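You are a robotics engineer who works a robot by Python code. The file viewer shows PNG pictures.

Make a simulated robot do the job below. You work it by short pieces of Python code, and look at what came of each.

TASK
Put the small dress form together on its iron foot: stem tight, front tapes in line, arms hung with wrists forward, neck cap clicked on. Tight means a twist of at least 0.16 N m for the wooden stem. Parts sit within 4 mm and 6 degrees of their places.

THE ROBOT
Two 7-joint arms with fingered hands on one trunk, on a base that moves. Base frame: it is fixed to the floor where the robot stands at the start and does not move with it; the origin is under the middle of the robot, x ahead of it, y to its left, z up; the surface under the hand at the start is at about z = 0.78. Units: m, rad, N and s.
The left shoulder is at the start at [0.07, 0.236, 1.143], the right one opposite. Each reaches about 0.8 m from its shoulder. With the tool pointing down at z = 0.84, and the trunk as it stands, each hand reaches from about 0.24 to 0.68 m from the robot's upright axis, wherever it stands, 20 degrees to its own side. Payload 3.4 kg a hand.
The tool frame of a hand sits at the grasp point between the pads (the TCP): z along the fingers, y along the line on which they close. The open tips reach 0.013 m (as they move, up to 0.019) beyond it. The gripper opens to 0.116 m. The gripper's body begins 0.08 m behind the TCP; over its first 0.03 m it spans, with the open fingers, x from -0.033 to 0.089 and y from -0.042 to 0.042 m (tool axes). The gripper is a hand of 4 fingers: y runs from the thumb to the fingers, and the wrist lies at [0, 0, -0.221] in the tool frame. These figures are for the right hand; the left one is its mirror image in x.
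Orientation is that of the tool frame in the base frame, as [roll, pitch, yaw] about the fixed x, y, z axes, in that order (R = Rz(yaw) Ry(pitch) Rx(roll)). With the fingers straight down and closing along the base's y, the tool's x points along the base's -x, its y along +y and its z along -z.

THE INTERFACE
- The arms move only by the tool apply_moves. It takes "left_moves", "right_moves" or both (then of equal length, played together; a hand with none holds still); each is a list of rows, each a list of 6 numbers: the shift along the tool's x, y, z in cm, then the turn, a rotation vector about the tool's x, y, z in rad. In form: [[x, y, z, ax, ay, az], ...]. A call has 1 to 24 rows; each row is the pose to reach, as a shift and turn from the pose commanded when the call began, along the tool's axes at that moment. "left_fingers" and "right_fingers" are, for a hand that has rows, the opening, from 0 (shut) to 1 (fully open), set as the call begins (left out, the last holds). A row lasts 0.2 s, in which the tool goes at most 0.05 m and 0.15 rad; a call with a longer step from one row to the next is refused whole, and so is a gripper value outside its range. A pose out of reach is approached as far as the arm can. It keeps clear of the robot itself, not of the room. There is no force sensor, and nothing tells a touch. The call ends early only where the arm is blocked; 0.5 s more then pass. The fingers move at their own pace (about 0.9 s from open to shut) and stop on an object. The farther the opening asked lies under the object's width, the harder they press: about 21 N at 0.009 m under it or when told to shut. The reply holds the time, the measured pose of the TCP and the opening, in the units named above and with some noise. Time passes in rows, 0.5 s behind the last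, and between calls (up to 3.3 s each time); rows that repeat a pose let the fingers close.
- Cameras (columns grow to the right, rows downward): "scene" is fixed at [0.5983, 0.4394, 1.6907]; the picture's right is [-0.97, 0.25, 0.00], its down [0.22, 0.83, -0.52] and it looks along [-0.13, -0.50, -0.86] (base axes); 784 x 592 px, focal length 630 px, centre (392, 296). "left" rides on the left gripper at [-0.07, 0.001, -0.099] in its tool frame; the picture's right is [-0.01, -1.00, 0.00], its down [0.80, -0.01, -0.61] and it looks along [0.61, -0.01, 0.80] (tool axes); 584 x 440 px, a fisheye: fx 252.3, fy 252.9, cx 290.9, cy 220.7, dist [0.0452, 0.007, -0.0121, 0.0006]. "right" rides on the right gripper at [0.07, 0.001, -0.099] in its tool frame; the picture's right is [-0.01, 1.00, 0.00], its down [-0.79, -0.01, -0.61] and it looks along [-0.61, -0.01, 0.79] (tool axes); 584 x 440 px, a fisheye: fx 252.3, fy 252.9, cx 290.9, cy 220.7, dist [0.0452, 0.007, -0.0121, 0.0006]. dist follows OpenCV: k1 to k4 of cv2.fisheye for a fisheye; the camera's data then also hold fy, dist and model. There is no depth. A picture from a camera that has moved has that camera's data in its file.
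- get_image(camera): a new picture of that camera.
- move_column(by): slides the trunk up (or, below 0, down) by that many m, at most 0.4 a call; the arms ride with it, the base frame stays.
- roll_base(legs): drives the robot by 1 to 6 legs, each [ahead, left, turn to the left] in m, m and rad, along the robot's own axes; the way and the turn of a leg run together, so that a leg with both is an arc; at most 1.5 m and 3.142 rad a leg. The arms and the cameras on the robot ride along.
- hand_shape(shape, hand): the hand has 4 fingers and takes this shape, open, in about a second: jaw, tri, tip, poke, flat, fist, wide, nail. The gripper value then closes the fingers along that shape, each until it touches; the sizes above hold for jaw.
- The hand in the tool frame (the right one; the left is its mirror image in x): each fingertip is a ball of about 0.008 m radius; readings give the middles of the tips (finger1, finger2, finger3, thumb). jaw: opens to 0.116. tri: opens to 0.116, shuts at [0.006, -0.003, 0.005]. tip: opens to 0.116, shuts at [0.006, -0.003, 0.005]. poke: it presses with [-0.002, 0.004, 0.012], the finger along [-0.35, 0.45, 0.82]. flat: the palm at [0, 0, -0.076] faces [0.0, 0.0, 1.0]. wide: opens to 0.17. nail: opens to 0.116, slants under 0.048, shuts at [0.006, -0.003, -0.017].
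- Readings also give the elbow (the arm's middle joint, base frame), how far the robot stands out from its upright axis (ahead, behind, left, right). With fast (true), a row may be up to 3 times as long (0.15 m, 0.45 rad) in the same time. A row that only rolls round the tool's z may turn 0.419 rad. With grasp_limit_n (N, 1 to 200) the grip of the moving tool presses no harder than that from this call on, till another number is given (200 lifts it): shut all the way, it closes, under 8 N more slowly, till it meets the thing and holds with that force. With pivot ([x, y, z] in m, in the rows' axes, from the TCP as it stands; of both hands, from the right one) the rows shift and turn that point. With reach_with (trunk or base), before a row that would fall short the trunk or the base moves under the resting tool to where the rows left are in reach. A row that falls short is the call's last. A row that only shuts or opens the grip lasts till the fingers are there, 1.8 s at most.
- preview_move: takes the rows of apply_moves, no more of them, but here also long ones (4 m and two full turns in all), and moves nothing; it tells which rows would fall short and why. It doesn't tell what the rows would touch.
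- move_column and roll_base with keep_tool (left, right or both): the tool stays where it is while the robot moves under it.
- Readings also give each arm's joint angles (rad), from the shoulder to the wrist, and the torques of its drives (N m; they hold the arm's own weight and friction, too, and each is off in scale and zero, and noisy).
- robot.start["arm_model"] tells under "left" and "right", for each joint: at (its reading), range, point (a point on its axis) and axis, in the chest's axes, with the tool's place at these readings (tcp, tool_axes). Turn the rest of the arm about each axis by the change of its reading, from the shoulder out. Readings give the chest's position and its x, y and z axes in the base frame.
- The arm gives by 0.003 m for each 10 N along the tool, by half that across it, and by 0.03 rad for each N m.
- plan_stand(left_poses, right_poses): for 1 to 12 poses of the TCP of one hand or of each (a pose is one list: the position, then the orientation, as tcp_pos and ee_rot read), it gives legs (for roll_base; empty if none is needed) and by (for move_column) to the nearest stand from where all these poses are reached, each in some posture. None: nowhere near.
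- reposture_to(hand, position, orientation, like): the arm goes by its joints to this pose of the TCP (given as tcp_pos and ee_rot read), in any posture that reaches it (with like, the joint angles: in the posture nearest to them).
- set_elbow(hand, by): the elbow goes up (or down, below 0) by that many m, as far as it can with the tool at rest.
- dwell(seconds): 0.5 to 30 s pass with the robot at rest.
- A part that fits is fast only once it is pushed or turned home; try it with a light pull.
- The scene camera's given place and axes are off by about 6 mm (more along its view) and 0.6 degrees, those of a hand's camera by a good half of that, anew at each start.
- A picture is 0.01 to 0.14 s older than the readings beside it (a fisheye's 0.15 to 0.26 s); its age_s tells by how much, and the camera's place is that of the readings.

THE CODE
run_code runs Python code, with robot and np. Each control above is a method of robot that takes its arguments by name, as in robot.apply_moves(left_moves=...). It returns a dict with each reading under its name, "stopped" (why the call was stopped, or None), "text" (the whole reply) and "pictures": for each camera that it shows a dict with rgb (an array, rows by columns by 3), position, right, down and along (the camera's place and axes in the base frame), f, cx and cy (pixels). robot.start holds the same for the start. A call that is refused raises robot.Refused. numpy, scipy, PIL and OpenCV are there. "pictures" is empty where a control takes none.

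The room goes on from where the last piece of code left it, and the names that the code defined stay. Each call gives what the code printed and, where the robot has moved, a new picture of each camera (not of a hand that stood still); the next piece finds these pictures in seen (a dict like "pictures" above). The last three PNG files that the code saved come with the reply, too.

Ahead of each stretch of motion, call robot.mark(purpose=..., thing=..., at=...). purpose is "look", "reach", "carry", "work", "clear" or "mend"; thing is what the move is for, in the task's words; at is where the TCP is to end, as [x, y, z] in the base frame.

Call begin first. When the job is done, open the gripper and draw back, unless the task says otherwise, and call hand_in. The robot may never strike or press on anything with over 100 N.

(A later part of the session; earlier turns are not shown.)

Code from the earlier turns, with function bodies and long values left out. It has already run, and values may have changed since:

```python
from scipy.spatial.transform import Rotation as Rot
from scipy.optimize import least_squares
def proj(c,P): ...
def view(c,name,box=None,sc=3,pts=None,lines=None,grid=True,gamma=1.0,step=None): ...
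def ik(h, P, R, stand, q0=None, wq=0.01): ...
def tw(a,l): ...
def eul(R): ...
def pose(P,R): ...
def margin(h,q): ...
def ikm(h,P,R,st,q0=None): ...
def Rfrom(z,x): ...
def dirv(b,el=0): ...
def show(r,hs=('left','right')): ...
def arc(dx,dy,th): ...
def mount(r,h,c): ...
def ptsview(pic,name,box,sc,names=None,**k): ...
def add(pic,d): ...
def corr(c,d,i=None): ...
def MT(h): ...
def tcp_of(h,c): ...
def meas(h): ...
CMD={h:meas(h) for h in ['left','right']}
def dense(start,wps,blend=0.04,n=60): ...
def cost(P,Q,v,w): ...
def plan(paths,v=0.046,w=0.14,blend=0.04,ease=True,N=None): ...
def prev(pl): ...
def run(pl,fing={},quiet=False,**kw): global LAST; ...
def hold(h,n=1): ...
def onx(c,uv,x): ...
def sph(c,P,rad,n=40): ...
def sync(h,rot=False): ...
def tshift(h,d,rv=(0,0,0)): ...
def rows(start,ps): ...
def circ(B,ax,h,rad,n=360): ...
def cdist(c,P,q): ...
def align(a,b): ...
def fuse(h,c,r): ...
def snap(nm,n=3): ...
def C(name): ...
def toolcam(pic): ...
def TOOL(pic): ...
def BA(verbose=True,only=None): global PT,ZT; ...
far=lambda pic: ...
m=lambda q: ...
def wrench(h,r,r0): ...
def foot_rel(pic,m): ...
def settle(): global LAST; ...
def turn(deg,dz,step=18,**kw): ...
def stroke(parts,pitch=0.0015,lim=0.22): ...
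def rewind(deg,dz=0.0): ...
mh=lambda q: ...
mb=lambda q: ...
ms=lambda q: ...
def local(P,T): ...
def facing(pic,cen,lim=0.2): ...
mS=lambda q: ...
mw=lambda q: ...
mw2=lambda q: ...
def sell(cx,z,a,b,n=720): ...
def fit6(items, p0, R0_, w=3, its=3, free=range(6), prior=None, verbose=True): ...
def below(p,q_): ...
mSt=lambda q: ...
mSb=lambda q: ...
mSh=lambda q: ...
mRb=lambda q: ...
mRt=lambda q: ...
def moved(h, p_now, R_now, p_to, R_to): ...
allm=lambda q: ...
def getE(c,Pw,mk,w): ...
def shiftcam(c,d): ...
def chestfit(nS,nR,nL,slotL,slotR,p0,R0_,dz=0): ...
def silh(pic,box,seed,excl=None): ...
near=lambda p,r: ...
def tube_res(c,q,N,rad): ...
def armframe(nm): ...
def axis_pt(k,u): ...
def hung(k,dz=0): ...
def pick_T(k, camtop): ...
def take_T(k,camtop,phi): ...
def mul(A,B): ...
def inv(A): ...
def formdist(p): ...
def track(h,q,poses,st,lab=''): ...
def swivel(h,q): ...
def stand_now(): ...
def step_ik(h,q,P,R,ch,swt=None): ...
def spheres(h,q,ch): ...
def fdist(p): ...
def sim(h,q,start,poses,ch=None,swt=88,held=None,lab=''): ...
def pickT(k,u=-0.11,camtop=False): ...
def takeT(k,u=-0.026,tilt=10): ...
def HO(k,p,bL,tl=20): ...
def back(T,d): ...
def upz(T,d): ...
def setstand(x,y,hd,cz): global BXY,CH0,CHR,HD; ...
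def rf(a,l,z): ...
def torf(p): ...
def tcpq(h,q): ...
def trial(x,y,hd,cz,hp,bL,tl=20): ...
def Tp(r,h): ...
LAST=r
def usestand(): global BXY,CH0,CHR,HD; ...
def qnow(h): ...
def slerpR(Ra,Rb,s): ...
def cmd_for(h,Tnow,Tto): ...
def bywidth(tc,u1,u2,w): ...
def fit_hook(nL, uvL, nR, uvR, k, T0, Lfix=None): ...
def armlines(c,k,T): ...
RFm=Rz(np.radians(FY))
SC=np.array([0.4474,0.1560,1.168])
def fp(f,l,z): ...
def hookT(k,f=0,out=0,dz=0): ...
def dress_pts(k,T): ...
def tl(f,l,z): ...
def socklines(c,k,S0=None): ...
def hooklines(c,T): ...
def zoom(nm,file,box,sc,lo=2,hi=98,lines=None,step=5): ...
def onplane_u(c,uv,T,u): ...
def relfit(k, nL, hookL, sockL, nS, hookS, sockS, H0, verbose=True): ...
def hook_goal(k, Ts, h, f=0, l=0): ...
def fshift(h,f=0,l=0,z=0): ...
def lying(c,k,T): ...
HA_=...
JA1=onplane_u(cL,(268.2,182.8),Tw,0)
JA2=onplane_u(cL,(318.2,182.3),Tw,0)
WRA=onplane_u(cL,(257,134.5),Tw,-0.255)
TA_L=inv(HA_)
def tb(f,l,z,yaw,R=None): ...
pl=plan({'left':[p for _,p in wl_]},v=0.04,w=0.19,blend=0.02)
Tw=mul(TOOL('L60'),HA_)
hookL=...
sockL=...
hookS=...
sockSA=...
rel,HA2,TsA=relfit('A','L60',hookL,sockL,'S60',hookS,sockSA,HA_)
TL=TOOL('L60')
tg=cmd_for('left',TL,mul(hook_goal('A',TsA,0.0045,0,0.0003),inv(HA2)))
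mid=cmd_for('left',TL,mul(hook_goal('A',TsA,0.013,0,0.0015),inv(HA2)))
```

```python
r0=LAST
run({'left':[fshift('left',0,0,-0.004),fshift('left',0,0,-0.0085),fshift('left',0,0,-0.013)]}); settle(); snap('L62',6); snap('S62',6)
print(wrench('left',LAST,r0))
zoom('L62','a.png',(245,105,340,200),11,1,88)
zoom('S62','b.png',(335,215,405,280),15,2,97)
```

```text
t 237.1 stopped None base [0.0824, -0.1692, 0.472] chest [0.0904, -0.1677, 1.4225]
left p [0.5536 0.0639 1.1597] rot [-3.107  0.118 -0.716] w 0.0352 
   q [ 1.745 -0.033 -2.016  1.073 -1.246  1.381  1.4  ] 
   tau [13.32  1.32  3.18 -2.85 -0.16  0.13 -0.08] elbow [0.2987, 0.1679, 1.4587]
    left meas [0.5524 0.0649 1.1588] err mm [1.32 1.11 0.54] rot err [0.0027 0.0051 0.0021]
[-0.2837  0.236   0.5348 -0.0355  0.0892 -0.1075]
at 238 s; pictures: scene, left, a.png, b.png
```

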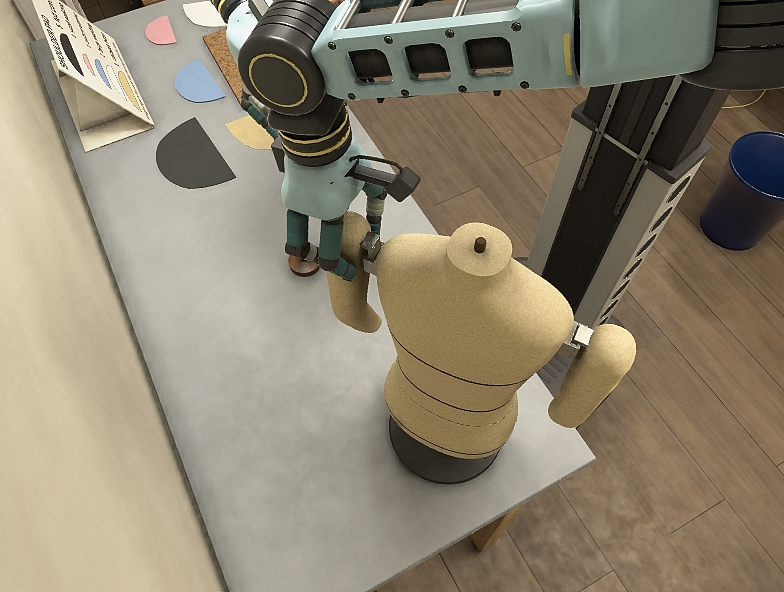

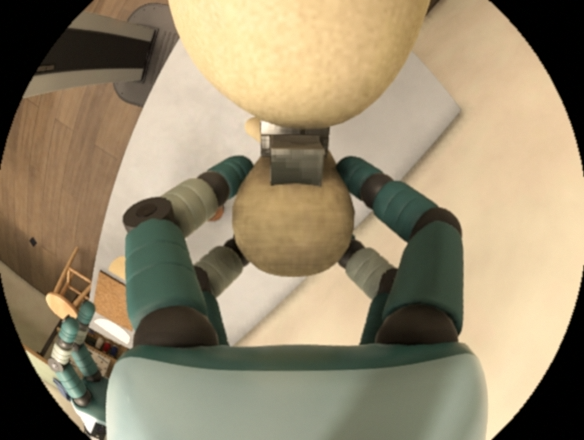

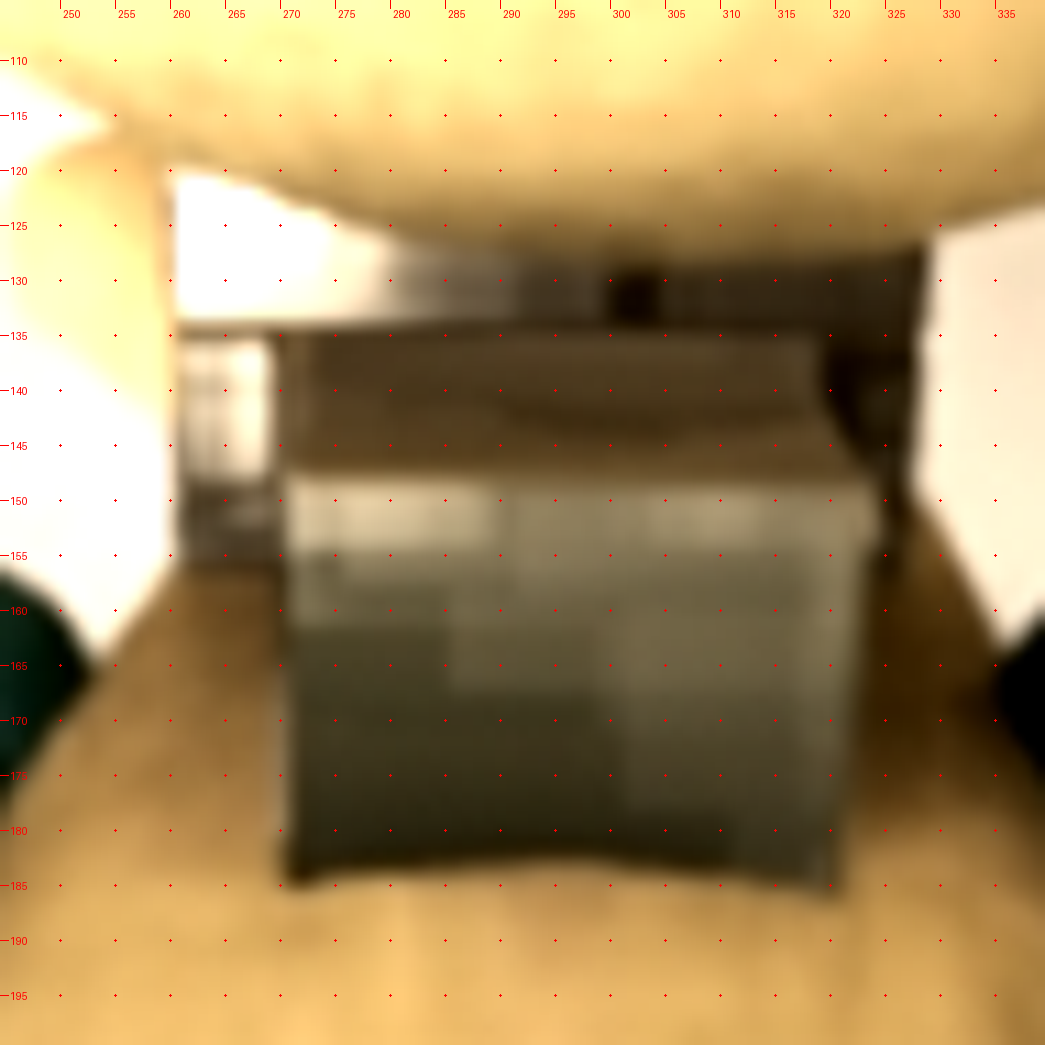

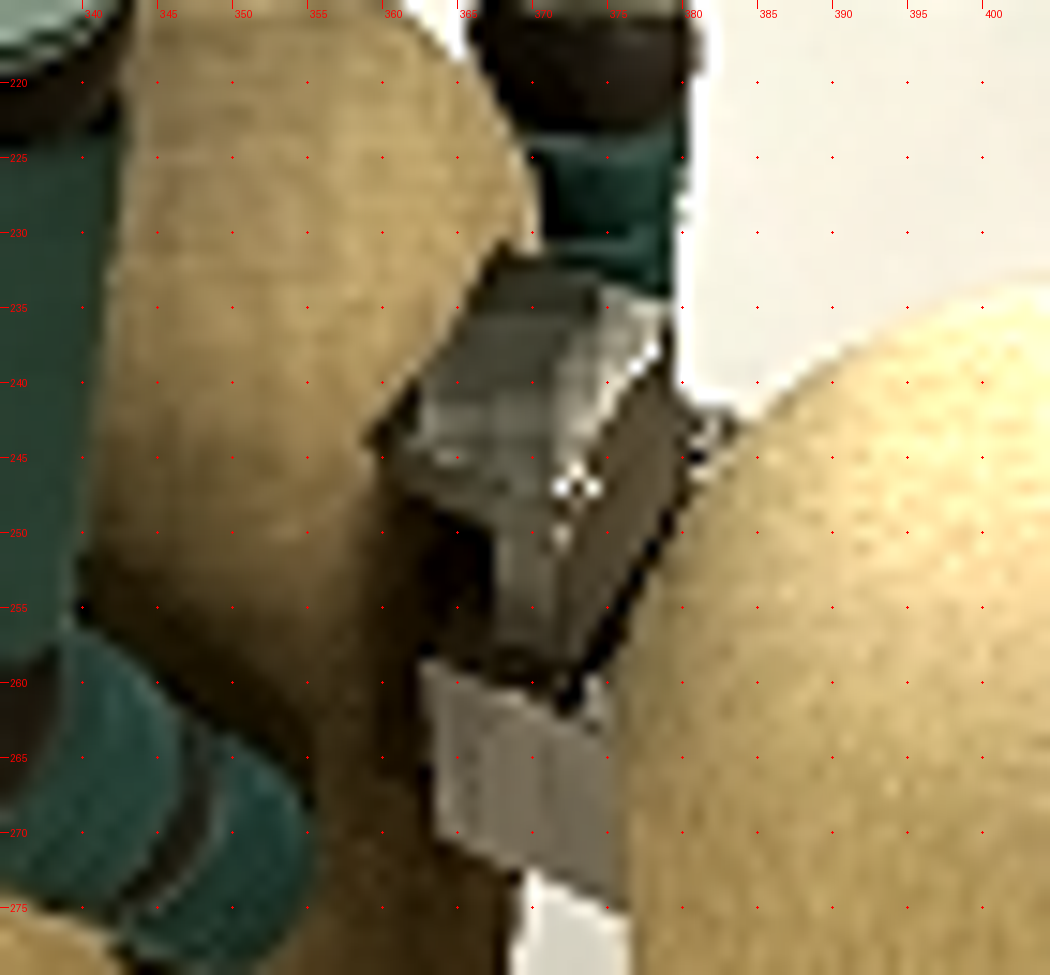

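```python
r0=LAST
run({'left':[fshift('left',0,0,-0.005),fshift('left',0,0,-0.009),fshift('left',0,0,-0.0112)]}); settle(); snap('L63',6); snap('S63',6)
print(wrench('left',LAST,r0))
zoom('L63','a.png',(245,105,340,200),11,1,88)
zoom('S63','b.png',(335,215,405,280),15,2,97)
```

```text
t 238.8 stopped None base [0.0824, -0.1692, 0.472] chest [0.0905, -0.1678, 1.4225]
left p [0.5509 0.0642 1.1488] rot [-3.107  0.118 -0.716] w 0.0352 
   q [ 1.728 -0.035 -2.026  1.072 -1.255  1.363  1.403] 
   tau [13.66  2.02  4.05 -2.81 -0.12  0.23  0.01] elbow [0.2992, 0.1697, 1.4571]
    left meas [0.5512 0.0659 1.1475] err mm [0.17 2.15 0.48] rot err [0.002  0.0047 0.0023]
[-1.0337 -0.3691 -0.0747  0.0063 -0.3039  0.0127]
at 239 s; pictures: scene, left, a.png, b.png
```

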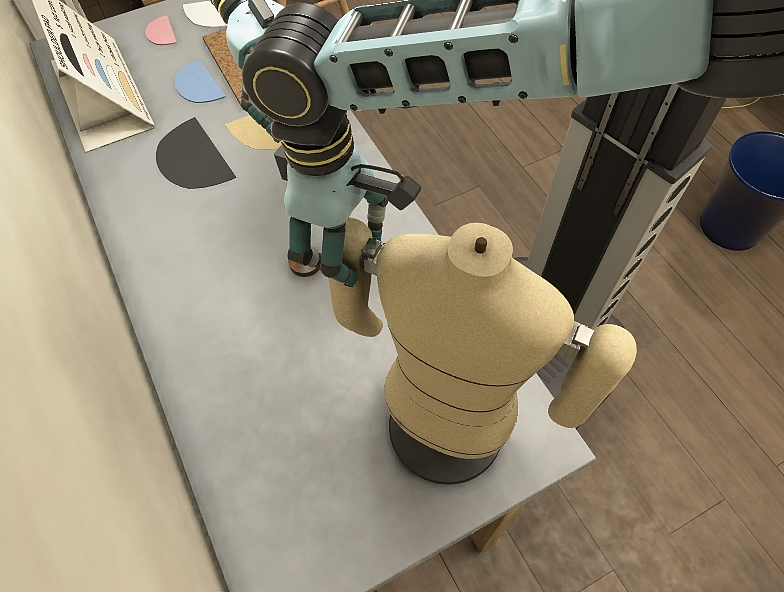

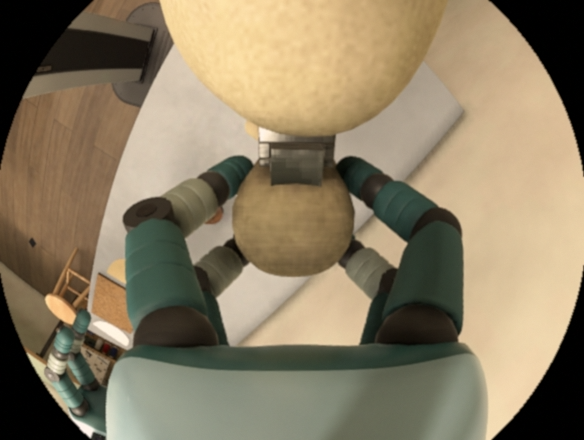

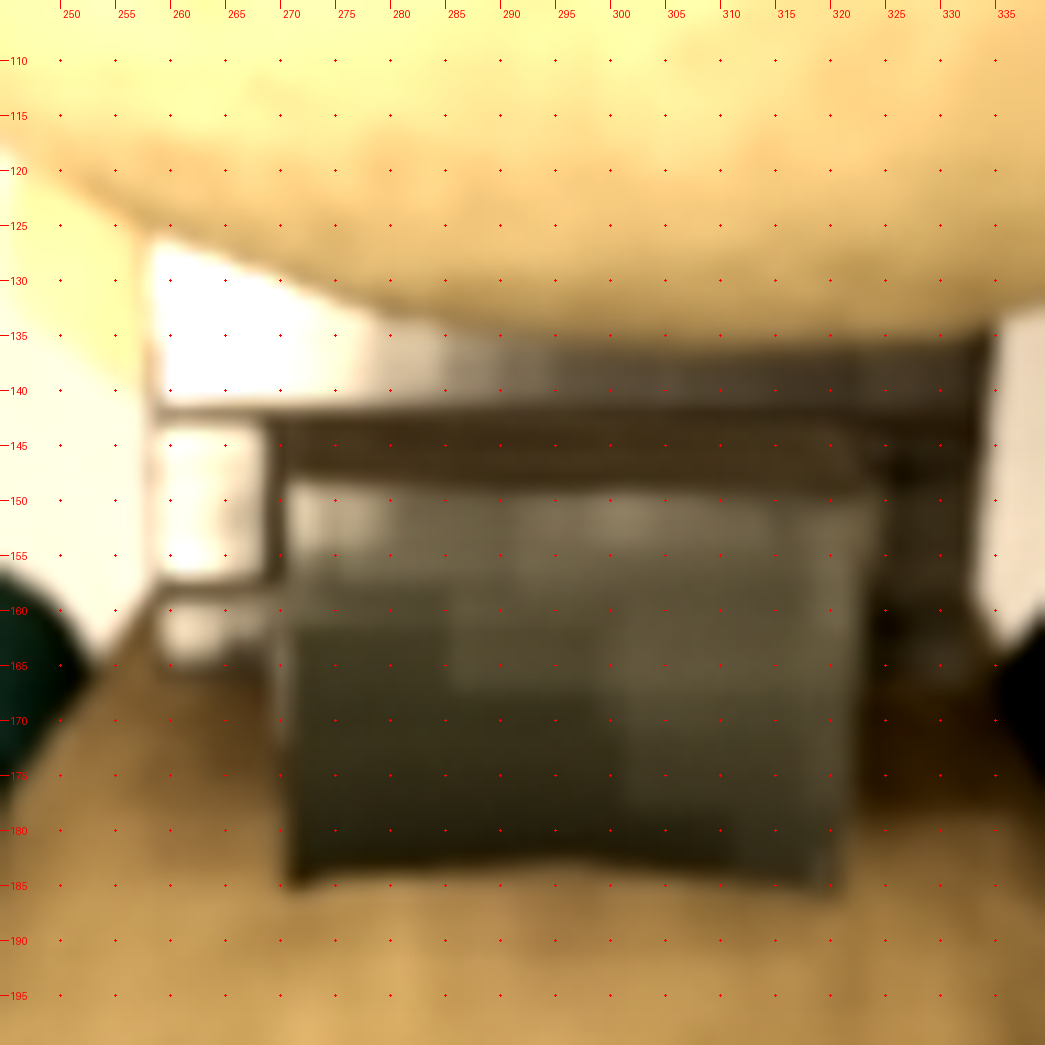

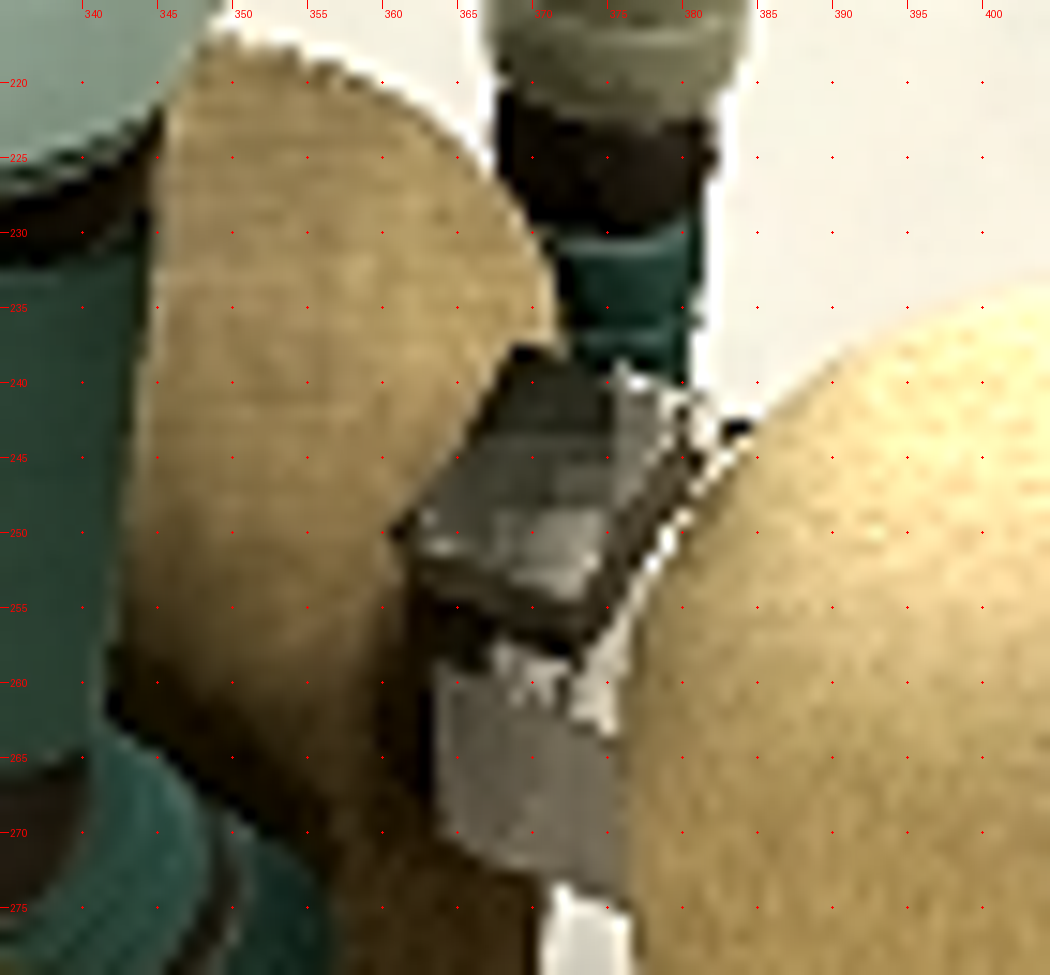

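```python
tg=back(CMD['left'],0.075)
robot.mark(purpose='clear',thing="the form's left arm",at=tg[0].tolist())
run(hold('left',1),{'left':0.68},quiet=True)
run(plan({'left':[tg]},v=0.035)); settle(); snap('L64',6); snap('S64',6); snap('R64',4)
view(C('L64'),'a.png',box=(200,20,400,220),sc=4.5)
view(C('R40'),'b.png',box=(450,215,540,305),sc=11,step=5)
view(C('R41'),'c.png',box=(430,180,520,270),sc=11,step=5)
```

```text
t 241.7 stopped None base [0.0824, -0.1692, 0.472] chest [0.0903, -0.1679, 1.4225]
left p [0.5554 0.0563 1.2244] rot [-3.107  0.118 -0.716] w 0.078 
   q [ 1.845 -0.04  -1.944  1.054 -1.196  1.496  1.386] 
   tau [13.62  1.86  3.61 -2.89 -0.1   0.21 -0.08] elbow [0.2944, 0.1639, 1.4877]
    left meas [0.5569 0.0564 1.223 ] err mm [1.04 0.31 1.52] rot err [0.0034 0.0016 0.0019]
at 242 s; pictures: scene, left, a.png, b.png, c.png
```

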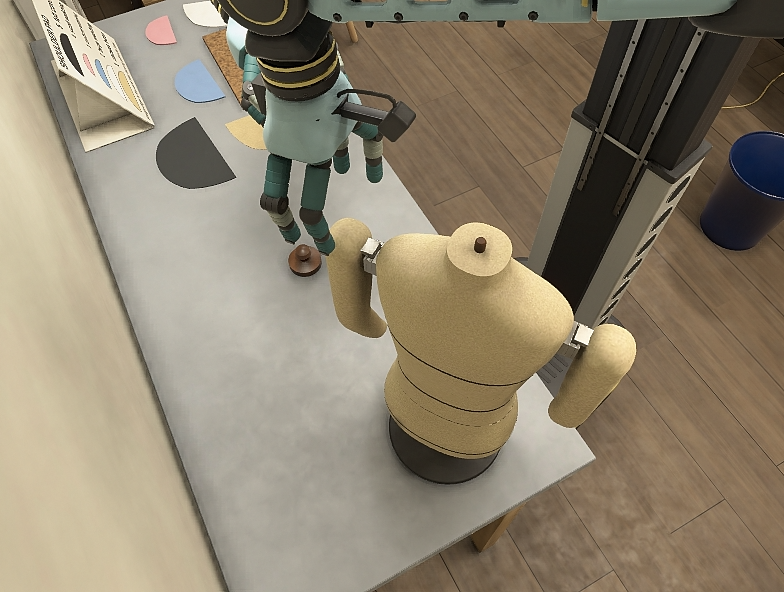

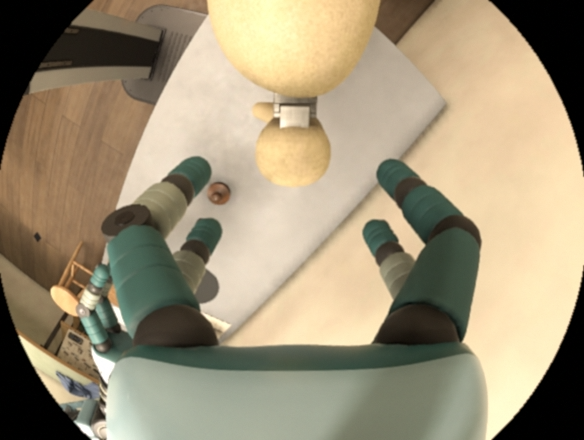

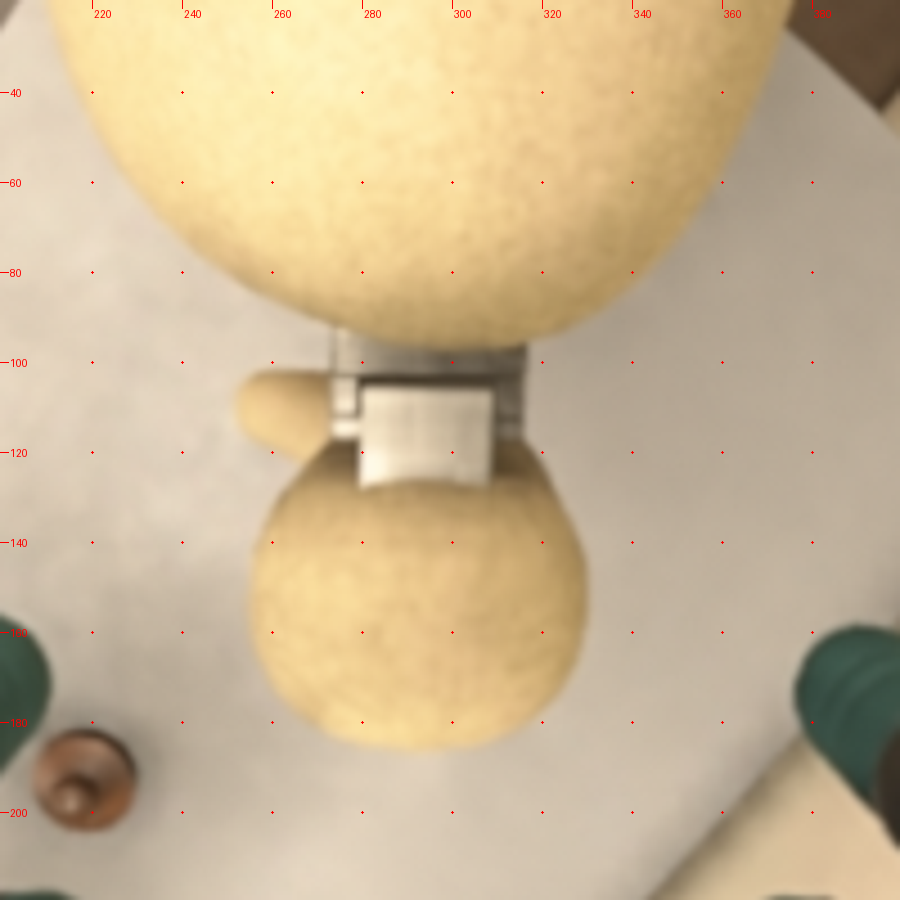

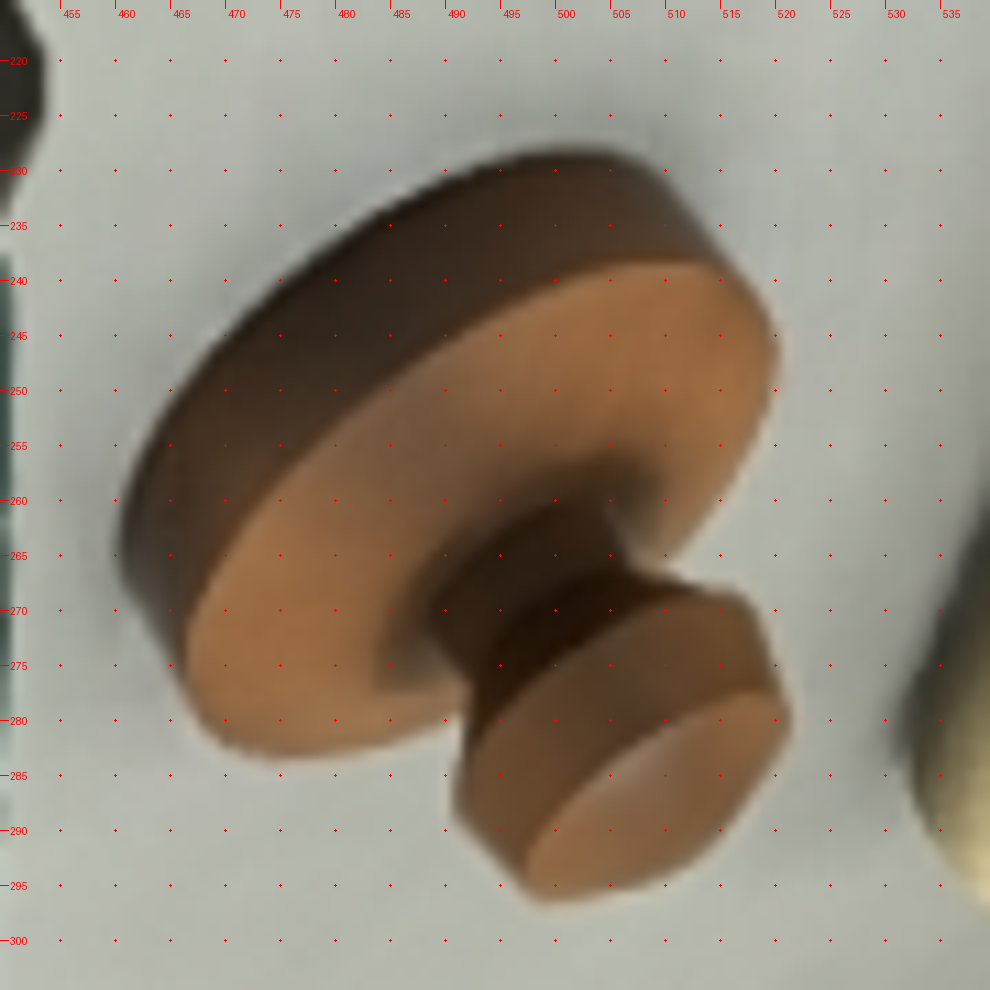

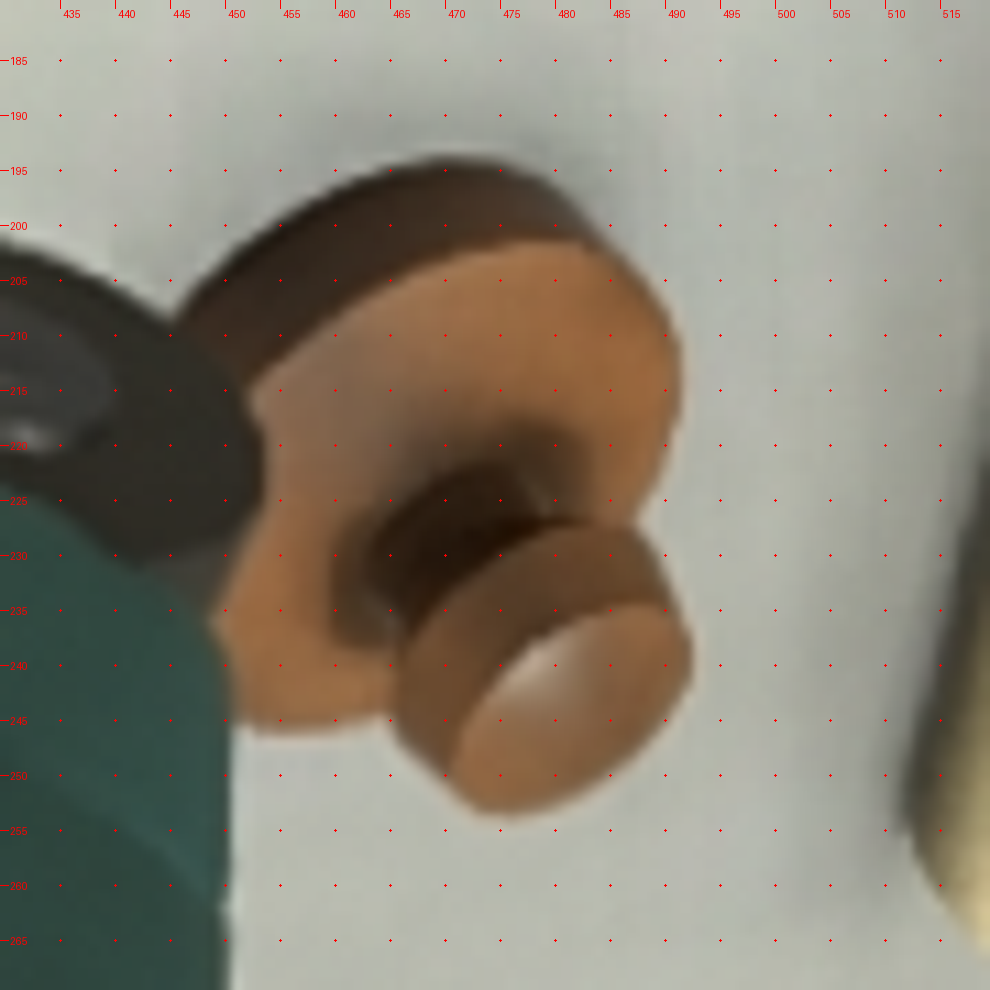

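```python
def ring(x,y,z,r,n=180):
    t=np.linspace(0,2*np.pi,n,endpoint=False); return np.c_[x+r*np.cos(t),y+r*np.sin(t),np.full(n,z)]
obs={'R40':{'bot':[(460.3,263),(464,252),(470,244.5),(480,236),(490,230.5),(501,228),(507,229)],
            'top':[(466.3,275),(469,266),(475,258),(485,249),(495,242.5),(505,238.7),(513,238.5),(520,247),(517,256),(511,264),(475,283.5),(468.5,281),(485,281.8)],
            'k1':[(490.7,288),(493,281.5),(500,274.5),(508,269.5),(515,268)],
            'k2':[(497.3,294),(501,288),(507,282),(513,278.3),(518,277.5)],
            'st':[(488.3,271),(491,266.5),(497,261.5),(502,260.3)]},
     'R41':{'bot':[(446,208),(452,201),(460,196.3),(470,193.7),(478,195.5)],
            'top':[(453,214.5),(460,208.3),(470,203),(480,201.3),(487,205),(491.5,213),(490,221),(457,246.3),(451,245)],
            'k1':[(465.2,243),(467,236.5),(473,230.5),(481,227),(486,227.5)],
            'k2':[(470.7,249),(473,243),(479,237),(486,234.3),(491,236),(492.4,240)],
            'st':[(463,231),(466,225),(472,221.8),(476,222.5)]}}
names=['bot','top','st','k1','k2']
def capf(x):
    res=[]
    prof={'bot':(0.7787,x[2]),'top':(0.7787+x[3],x[4]),'st':(0.7787+x[5],x[6]),'k1':(0.7787+x[7],x[8]),'k2':(0.7787+x[9],x[10])}
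    for i,(nm,d) in enumerate(obs.items()):
        c=C(nm); sh=x[11+3*i:14+3*i]
        for k,uv in d.items():
            pr=proj(c,ring(x[0],x[1],*prof[k],n=720)+sh)
            res+=[np.min(np.linalg.norm(pr-np.array(u),axis=1))/0.5 for u in uv]
    pr=proj(C('S38'),ring(x[0],x[1],*prof['top'],n=720)); res+=[np.min(np.linalg.norm(pr-np.array(u),axis=1))/0.5 for u in [(287.8,260),(321,259),(304,272.7),(292,269),(316,268.5)]]
    return np.r_[res,x[11:]/0.0015]
x0=np.r_[0.593,-0.189,0.027,0.011,0.027,0.013,0.008,0.029,0.0135,0.038,0.011,np.zeros(6)]
s=least_squares(capf,x0,x_scale=0.001,diff_step=None); print(s.x.round(4),np.abs(capf(s.x)).max().round(2)); CAPX=s.x
x=s.x; prof=[(0.7787,x[2]),(0.7787+x[3],x[4]),(0.7787+x[5],x[6]),(0.7787+x[7],x[8]),(0.7787+x[9],x[10])]
view(C('R53'),'a.png',box=(345,0,455,75),sc=9,step=5,lines=[proj(C('R53'),ring(x[0],x[1],*p)) for p in prof])
view(C('R40'),'b.png',box=(450,215,540,305),sc=9,step=5,lines=[proj(C('R40'),ring(x[0],x[1],*p)+x[11:14]) for p in prof])
view(C('S64'),'c.png',box=(280,235,330,285),sc=16,step=5,lines=[proj(C('S64'),ring(x[0],x[1],*p)) for p in prof])
```

```text
[ 0.5923 -0.1844  0.0275  0.013   0.0279  0.0098  0.0105  0.0316  0.0133  0.0401  0.0118  0.0006 -0.0008 -0.      0.0009 -0.0003 -0.001 ] 8.82
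at 242 s; pictures: a.png, b.png, c.png
```

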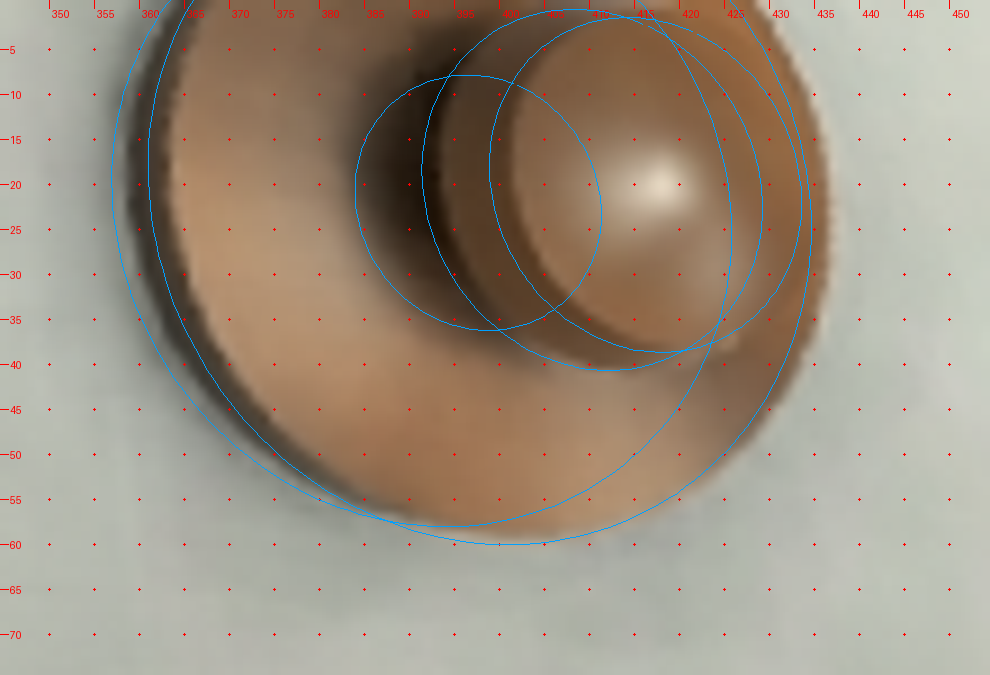

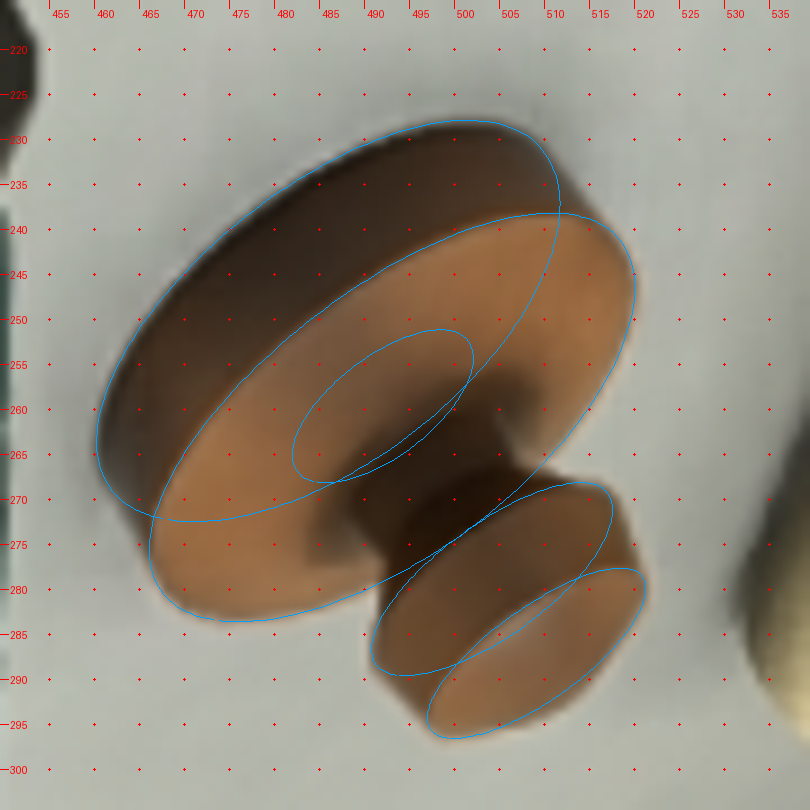

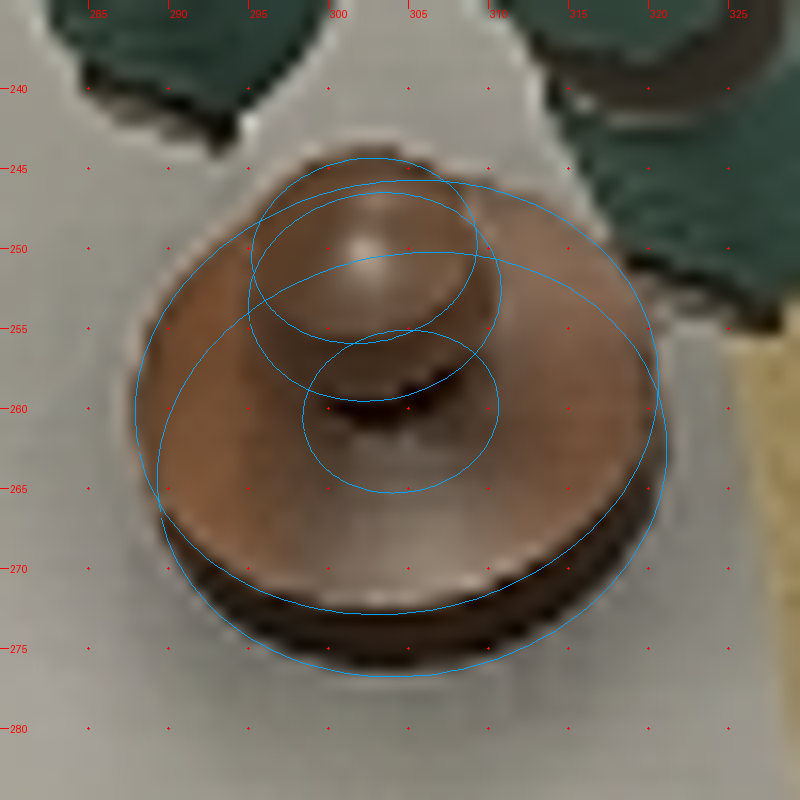

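```python
usestand()
CAP=np.array([0.5920,-0.1855,0.7787])
def Rcam(b): return Rfrom([0,0,-1],dirv(b))      # right hand, camera on bearing b
GC=(CAP+[0,0,0.0135],Rcam(305))
t=np.radians(35); RW_=Rfrom(dirv(318)*np.sin(t)+[0,0,-np.cos(t)],dirv(318)*np.cos(t)+[0,0,np.sin(t)])
Rv=Rfrom([0,0,-1],dirv(318))
wl_=[('up',(fp(0,0.10,1.305),Rv)),('over',(fp(0,-0.06,1.31),slerpR(Rv,RW_,0.3))),('park',(fp(0,-0.175,1.23),RW_))]
wr_=[('above',upz(GC,0.07))]
sim('left',qnow('left'),CMD['left'],wl_,swt=105)
q,cu=sim('right',qnow('right'),CMD['right'],wr_+[('cap',GC),('lift',upz(GC,0.1)),('via',(fp(0.02,0.19,1.29),Rcam(314))),('hover',(fp(0,0,1.30),Rcam(318))),('on',(fp(0,0,1.254),Rcam(318)))],swt=100)
pl=plan({'left':[p for _,p in wl_],'right':[p for _,p in wr_]}); r=prev(pl)
for T in pl['left']: print((RFm.T@(T[0]-SC)).round(3)+[0,0,1.168], round(min(fdist(T[0]+T[1]@np.array([a,b,0.005]))-0.009 for a in (-0.019,0.019) for b in (-0.047,0.047)),3), round(fdist(T[0]+T[1]@[-0.07,0,-0.1])-0.025,3))
```

```text
l up        err 0.000 0.00 marg 0.41 j6 form 0.065 tip wall 0.21  q [ 1.91  0.26 -1.72  1.32 -1.24  1.59  1.4 ] sw 105
   l over      err 0.000 0.00 marg 0.44 j6 form 0.048 tip wall 0.25  q [ 2.14  0.95 -1.91  1.92 -1.17  1.41  1.28] sw 102
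   l park      err 0.000 0.00 marg 0.10 j3 form 0.059 tip wall 0.36  q [ 2.36  1.7  -2.35  2.1  -1.2   1.19  0.72] sw 85
   r above     err 0.000 0.00 marg 0.71 j4 form 0.203 tip wall 0.22  q [ 0.97  0.66 -1.8   1.24 -1.9   0.87  0.62] sw -102
   r cap       err 0.000 0.00 marg 0.78 j3 form 0.225 fore wall 0.23  q [ 0.81  0.44 -1.75  0.81 -1.82  0.75  0.41] sw -100
   r lift      err 0.000 0.00 marg 0.79 j3 form 0.225 fore wall 0.23  q [ 1.01  0.73 -1.77  1.37 -1.93  0.95  0.66] sw -99
   r via       err 0.000 0.00 marg 0.39 j6 form 0.107 tip wall 0.20  q [ 1.83  0.33 -1.67  1.33 -1.33  1.62  0.7 ] sw -100
   r hover     err 0.000 0.00 marg 0.14 j2 form 0.041 tip wall 0.21  q [ 1.82 -0.26 -1.59  0.87 -1.33  1.67  0.78] sw -101
   r on        err 0.000 0.00 marg 0.15 j2 form 0.007 tip wall 0.29  q [ 1.74 -0.24 -1.64  0.94 -1.37  1.59  0.81] sw -100
10 rows; every row is in reach
left fingertips at the last pose, as now bent (base frame): [[0.276, 0.245, 1.217], [0.299, 0.224, 1.238], [0.363, 0.295, 1.238], [0.34, 0.317, 1.217]]
right fingertips at the last pose, as now bent (base frame): [[0.568, -0.229, 0.857], [0.546, -0.198, 0.857], [0.618, -0.147, 0.857], [0.64, -0.177, 0.858]]
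[0.001 0.135 1.243] 0.068 0.091
[0.    0.112 1.282] 0.075 0.11
[0.    0.075 1.305] 0.063 0.123
[0.    0.03  1.307] 0.052 0.127
[ 0.    -0.015  1.309] 0.056 0.145
[ 0.    -0.06   1.304] 0.058 0.163
[ 0.    -0.098  1.284] 0.065 0.177
[ 0.    -0.134  1.258] 0.083 0.182
[ 0.    -0.162  1.239] 0.087 0.188
[ 0.    -0.175  1.23 ] 0.09 0.194
at 242 s; pictures: scene
```

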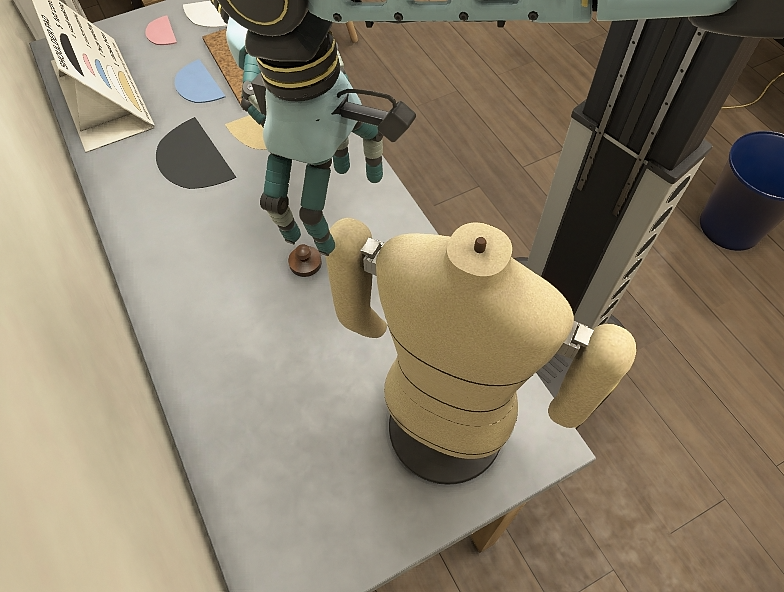

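```python
assert 'every row is in reach' in r['text']
pl=plan({'left':[p for _,p in wl_],'right':[p for _,p in wr_]},v=0.04,w=0.12)
robot.mark(purpose='reach',thing="neck cap",at=GC[0].tolist())
run(pl,{'right':0.66}); settle(); snap('R65',6); snap('L65',8); snap('S65',6)
x=CAPX; prof=[(0.7787,x[2]),(0.7787+x[3],x[4]),(0.7787+x[7],x[8]),(0.7787+x[9],x[10])]
view(C('R65'),'a.png',box=(220,70,360,210),sc=7,step=5,lines=[proj(C('R65'),ring(CAP[0],CAP[1],*p)) for p in prof])
view(C('L65'),'b.png',box=(220,200,380,340),sc=6,step=5)
```

```text
t 246.0 stopped None base [0.0824, -0.1692, 0.472] chest [0.0887, -0.1658, 1.4208]
left p [0.3186 0.2701 1.2318] rot [-3.142 -0.605 -0.733] w 0.078 
   q [ 1.979  1.667 -1.984  2.121 -1.171  1.152  0.733] 
   tau [ 4.65 -2.79  5.38 -0.12  0.3  -0.36  0.04] elbow [-0.0813, 0.3198, 1.4115]
right p [ 0.5934 -0.1876  0.8635] rot [ 3.138 -0.004 -0.962] w 0.0765 
   q [ 1.068  0.656 -1.957  1.258 -1.822  0.812  0.651] 
   tau [ 9.73  2.17  4.61  1.05  0.08 -0.22 -0.04] elbow [0.4981, -0.3853, 1.3]
    left meas [0.3178 0.2719 1.231 ] err mm [ 0.46 -1.18  0.95] rot err [ 0.0037  0.0047 -0.002 ]
    right meas [ 0.5924 -0.1883  0.8634] err mm [ 0.41 -2.79  1.25] rot err [-0.0033  0.0011 -0.0025]
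at 247 s; pictures: scene, right, left, a.png, b.png
```

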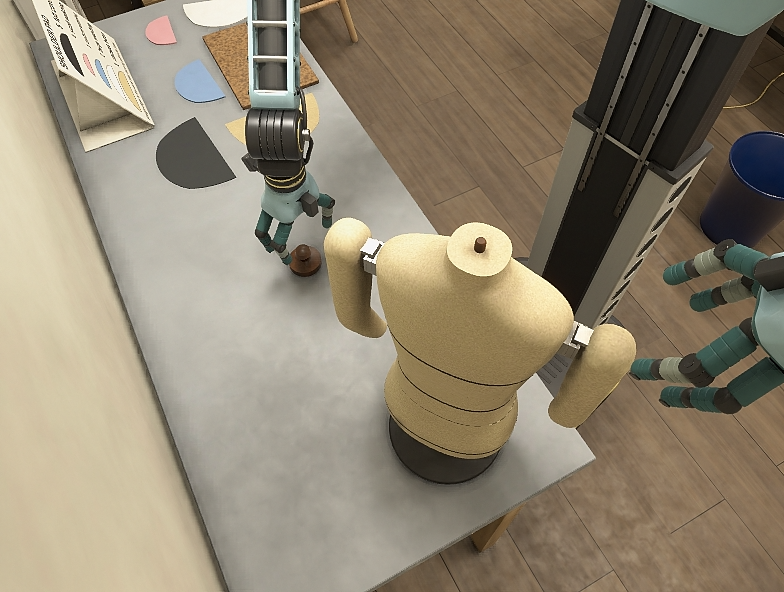

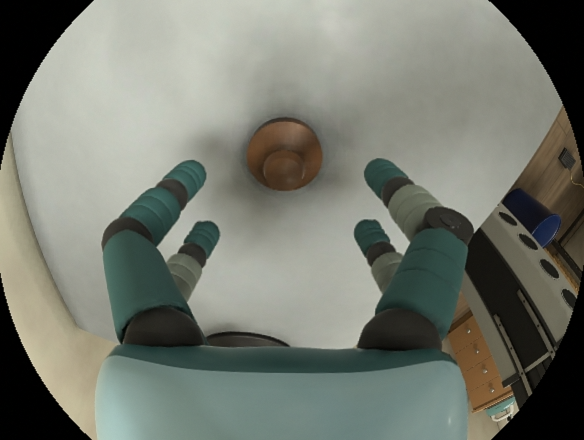

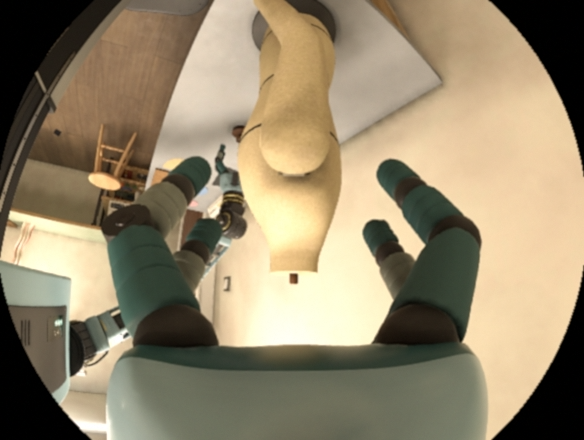

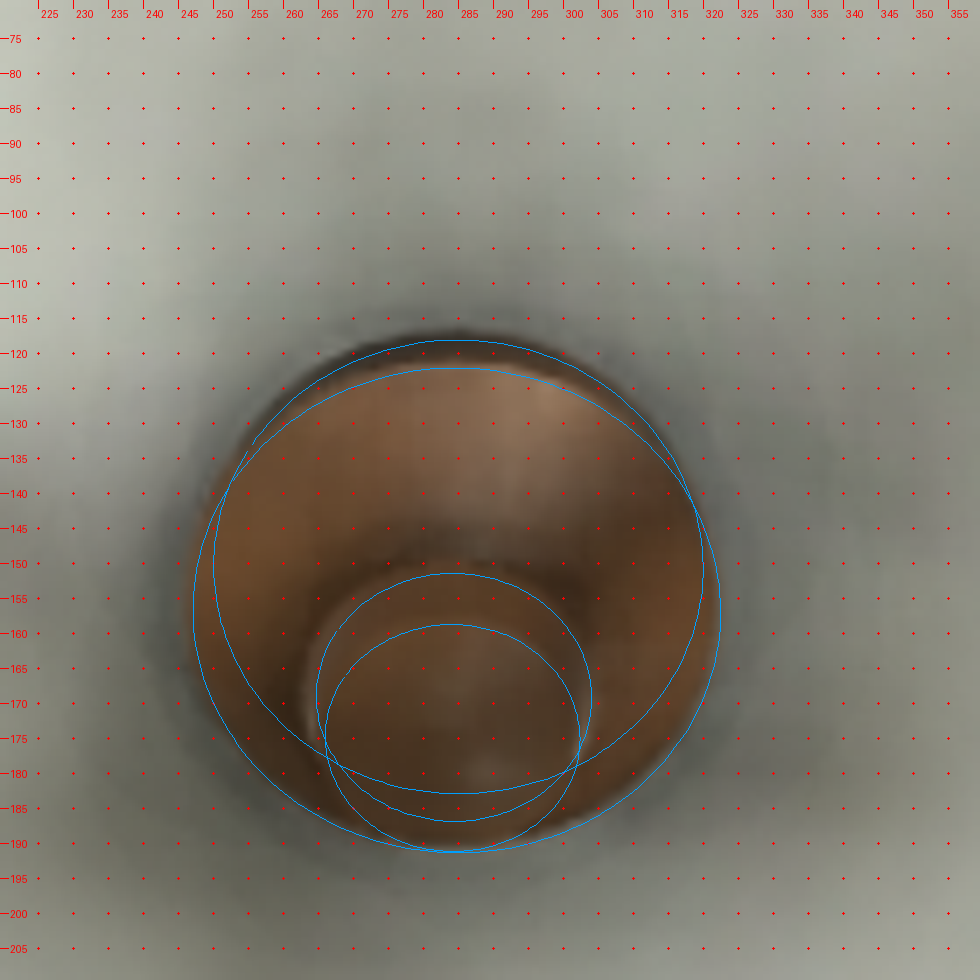

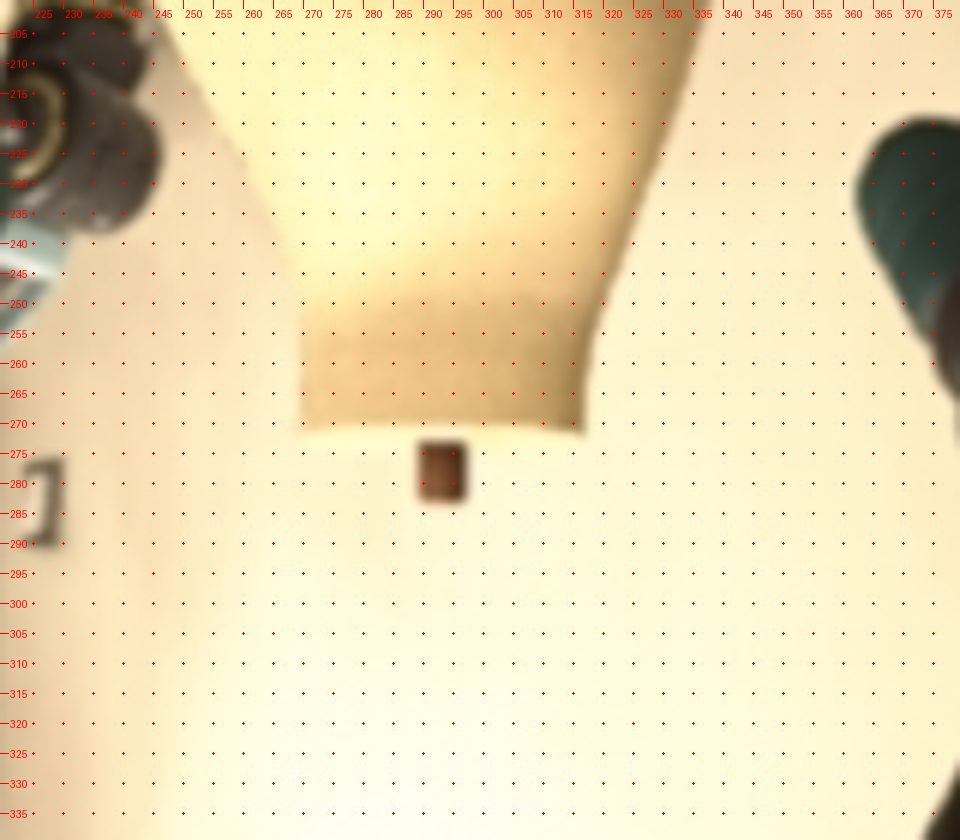

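```python
Tc=(CAP+GC[1][:,0]*0.0006+[0,0,0.0138],GC[1])
tg=cmd_for('right',TOOL('R65'),Tc); print(tg[0]-CMD['right'][0])
run(plan({'right':[tg]},v=0.025)); settle(); snap('R66',6)
print(TOOL('R66')[0]-CAP, LAST['right_fingertips'])
view(C('R66'),'a.png',box=(190,110,390,300),sc=5,step=10,lines=[proj(C('R66'),ring(CAP[0],CAP[1],*p)) for p in prof])
```

```text
[-0.0005  0.002  -0.071 ]
t 247.7 stopped None base [0.0824, -0.1692, 0.472] chest [0.0871, -0.1645, 1.4221]
right p [ 0.5919 -0.1868  0.7924] rot [-3.141  0.    -0.962] w 0.0757 
   q [ 0.876  0.443 -1.901  0.834 -1.707  0.698  0.431] 
   tau [ 6.65  1.02  2.46  0.55  0.21 -0.05 -0.1 ] elbow [0.4712, -0.3379, 1.2472]
    right meas [ 0.5912 -0.1865  0.7927] err mm [-0.3  -2.98  1.49] rot err [-0.0032  0.0011 -0.0055]
[-0.0003 -0.0011  0.0138] [[0.0194, 0.0459, 0.0053], [-0.0187, 0.0467, 0.0045], [-0.019, -0.0454, 0.0054], [0.0176, -0.0461, 0.0045]]
at 248 s; pictures: scene, right, a.png
```

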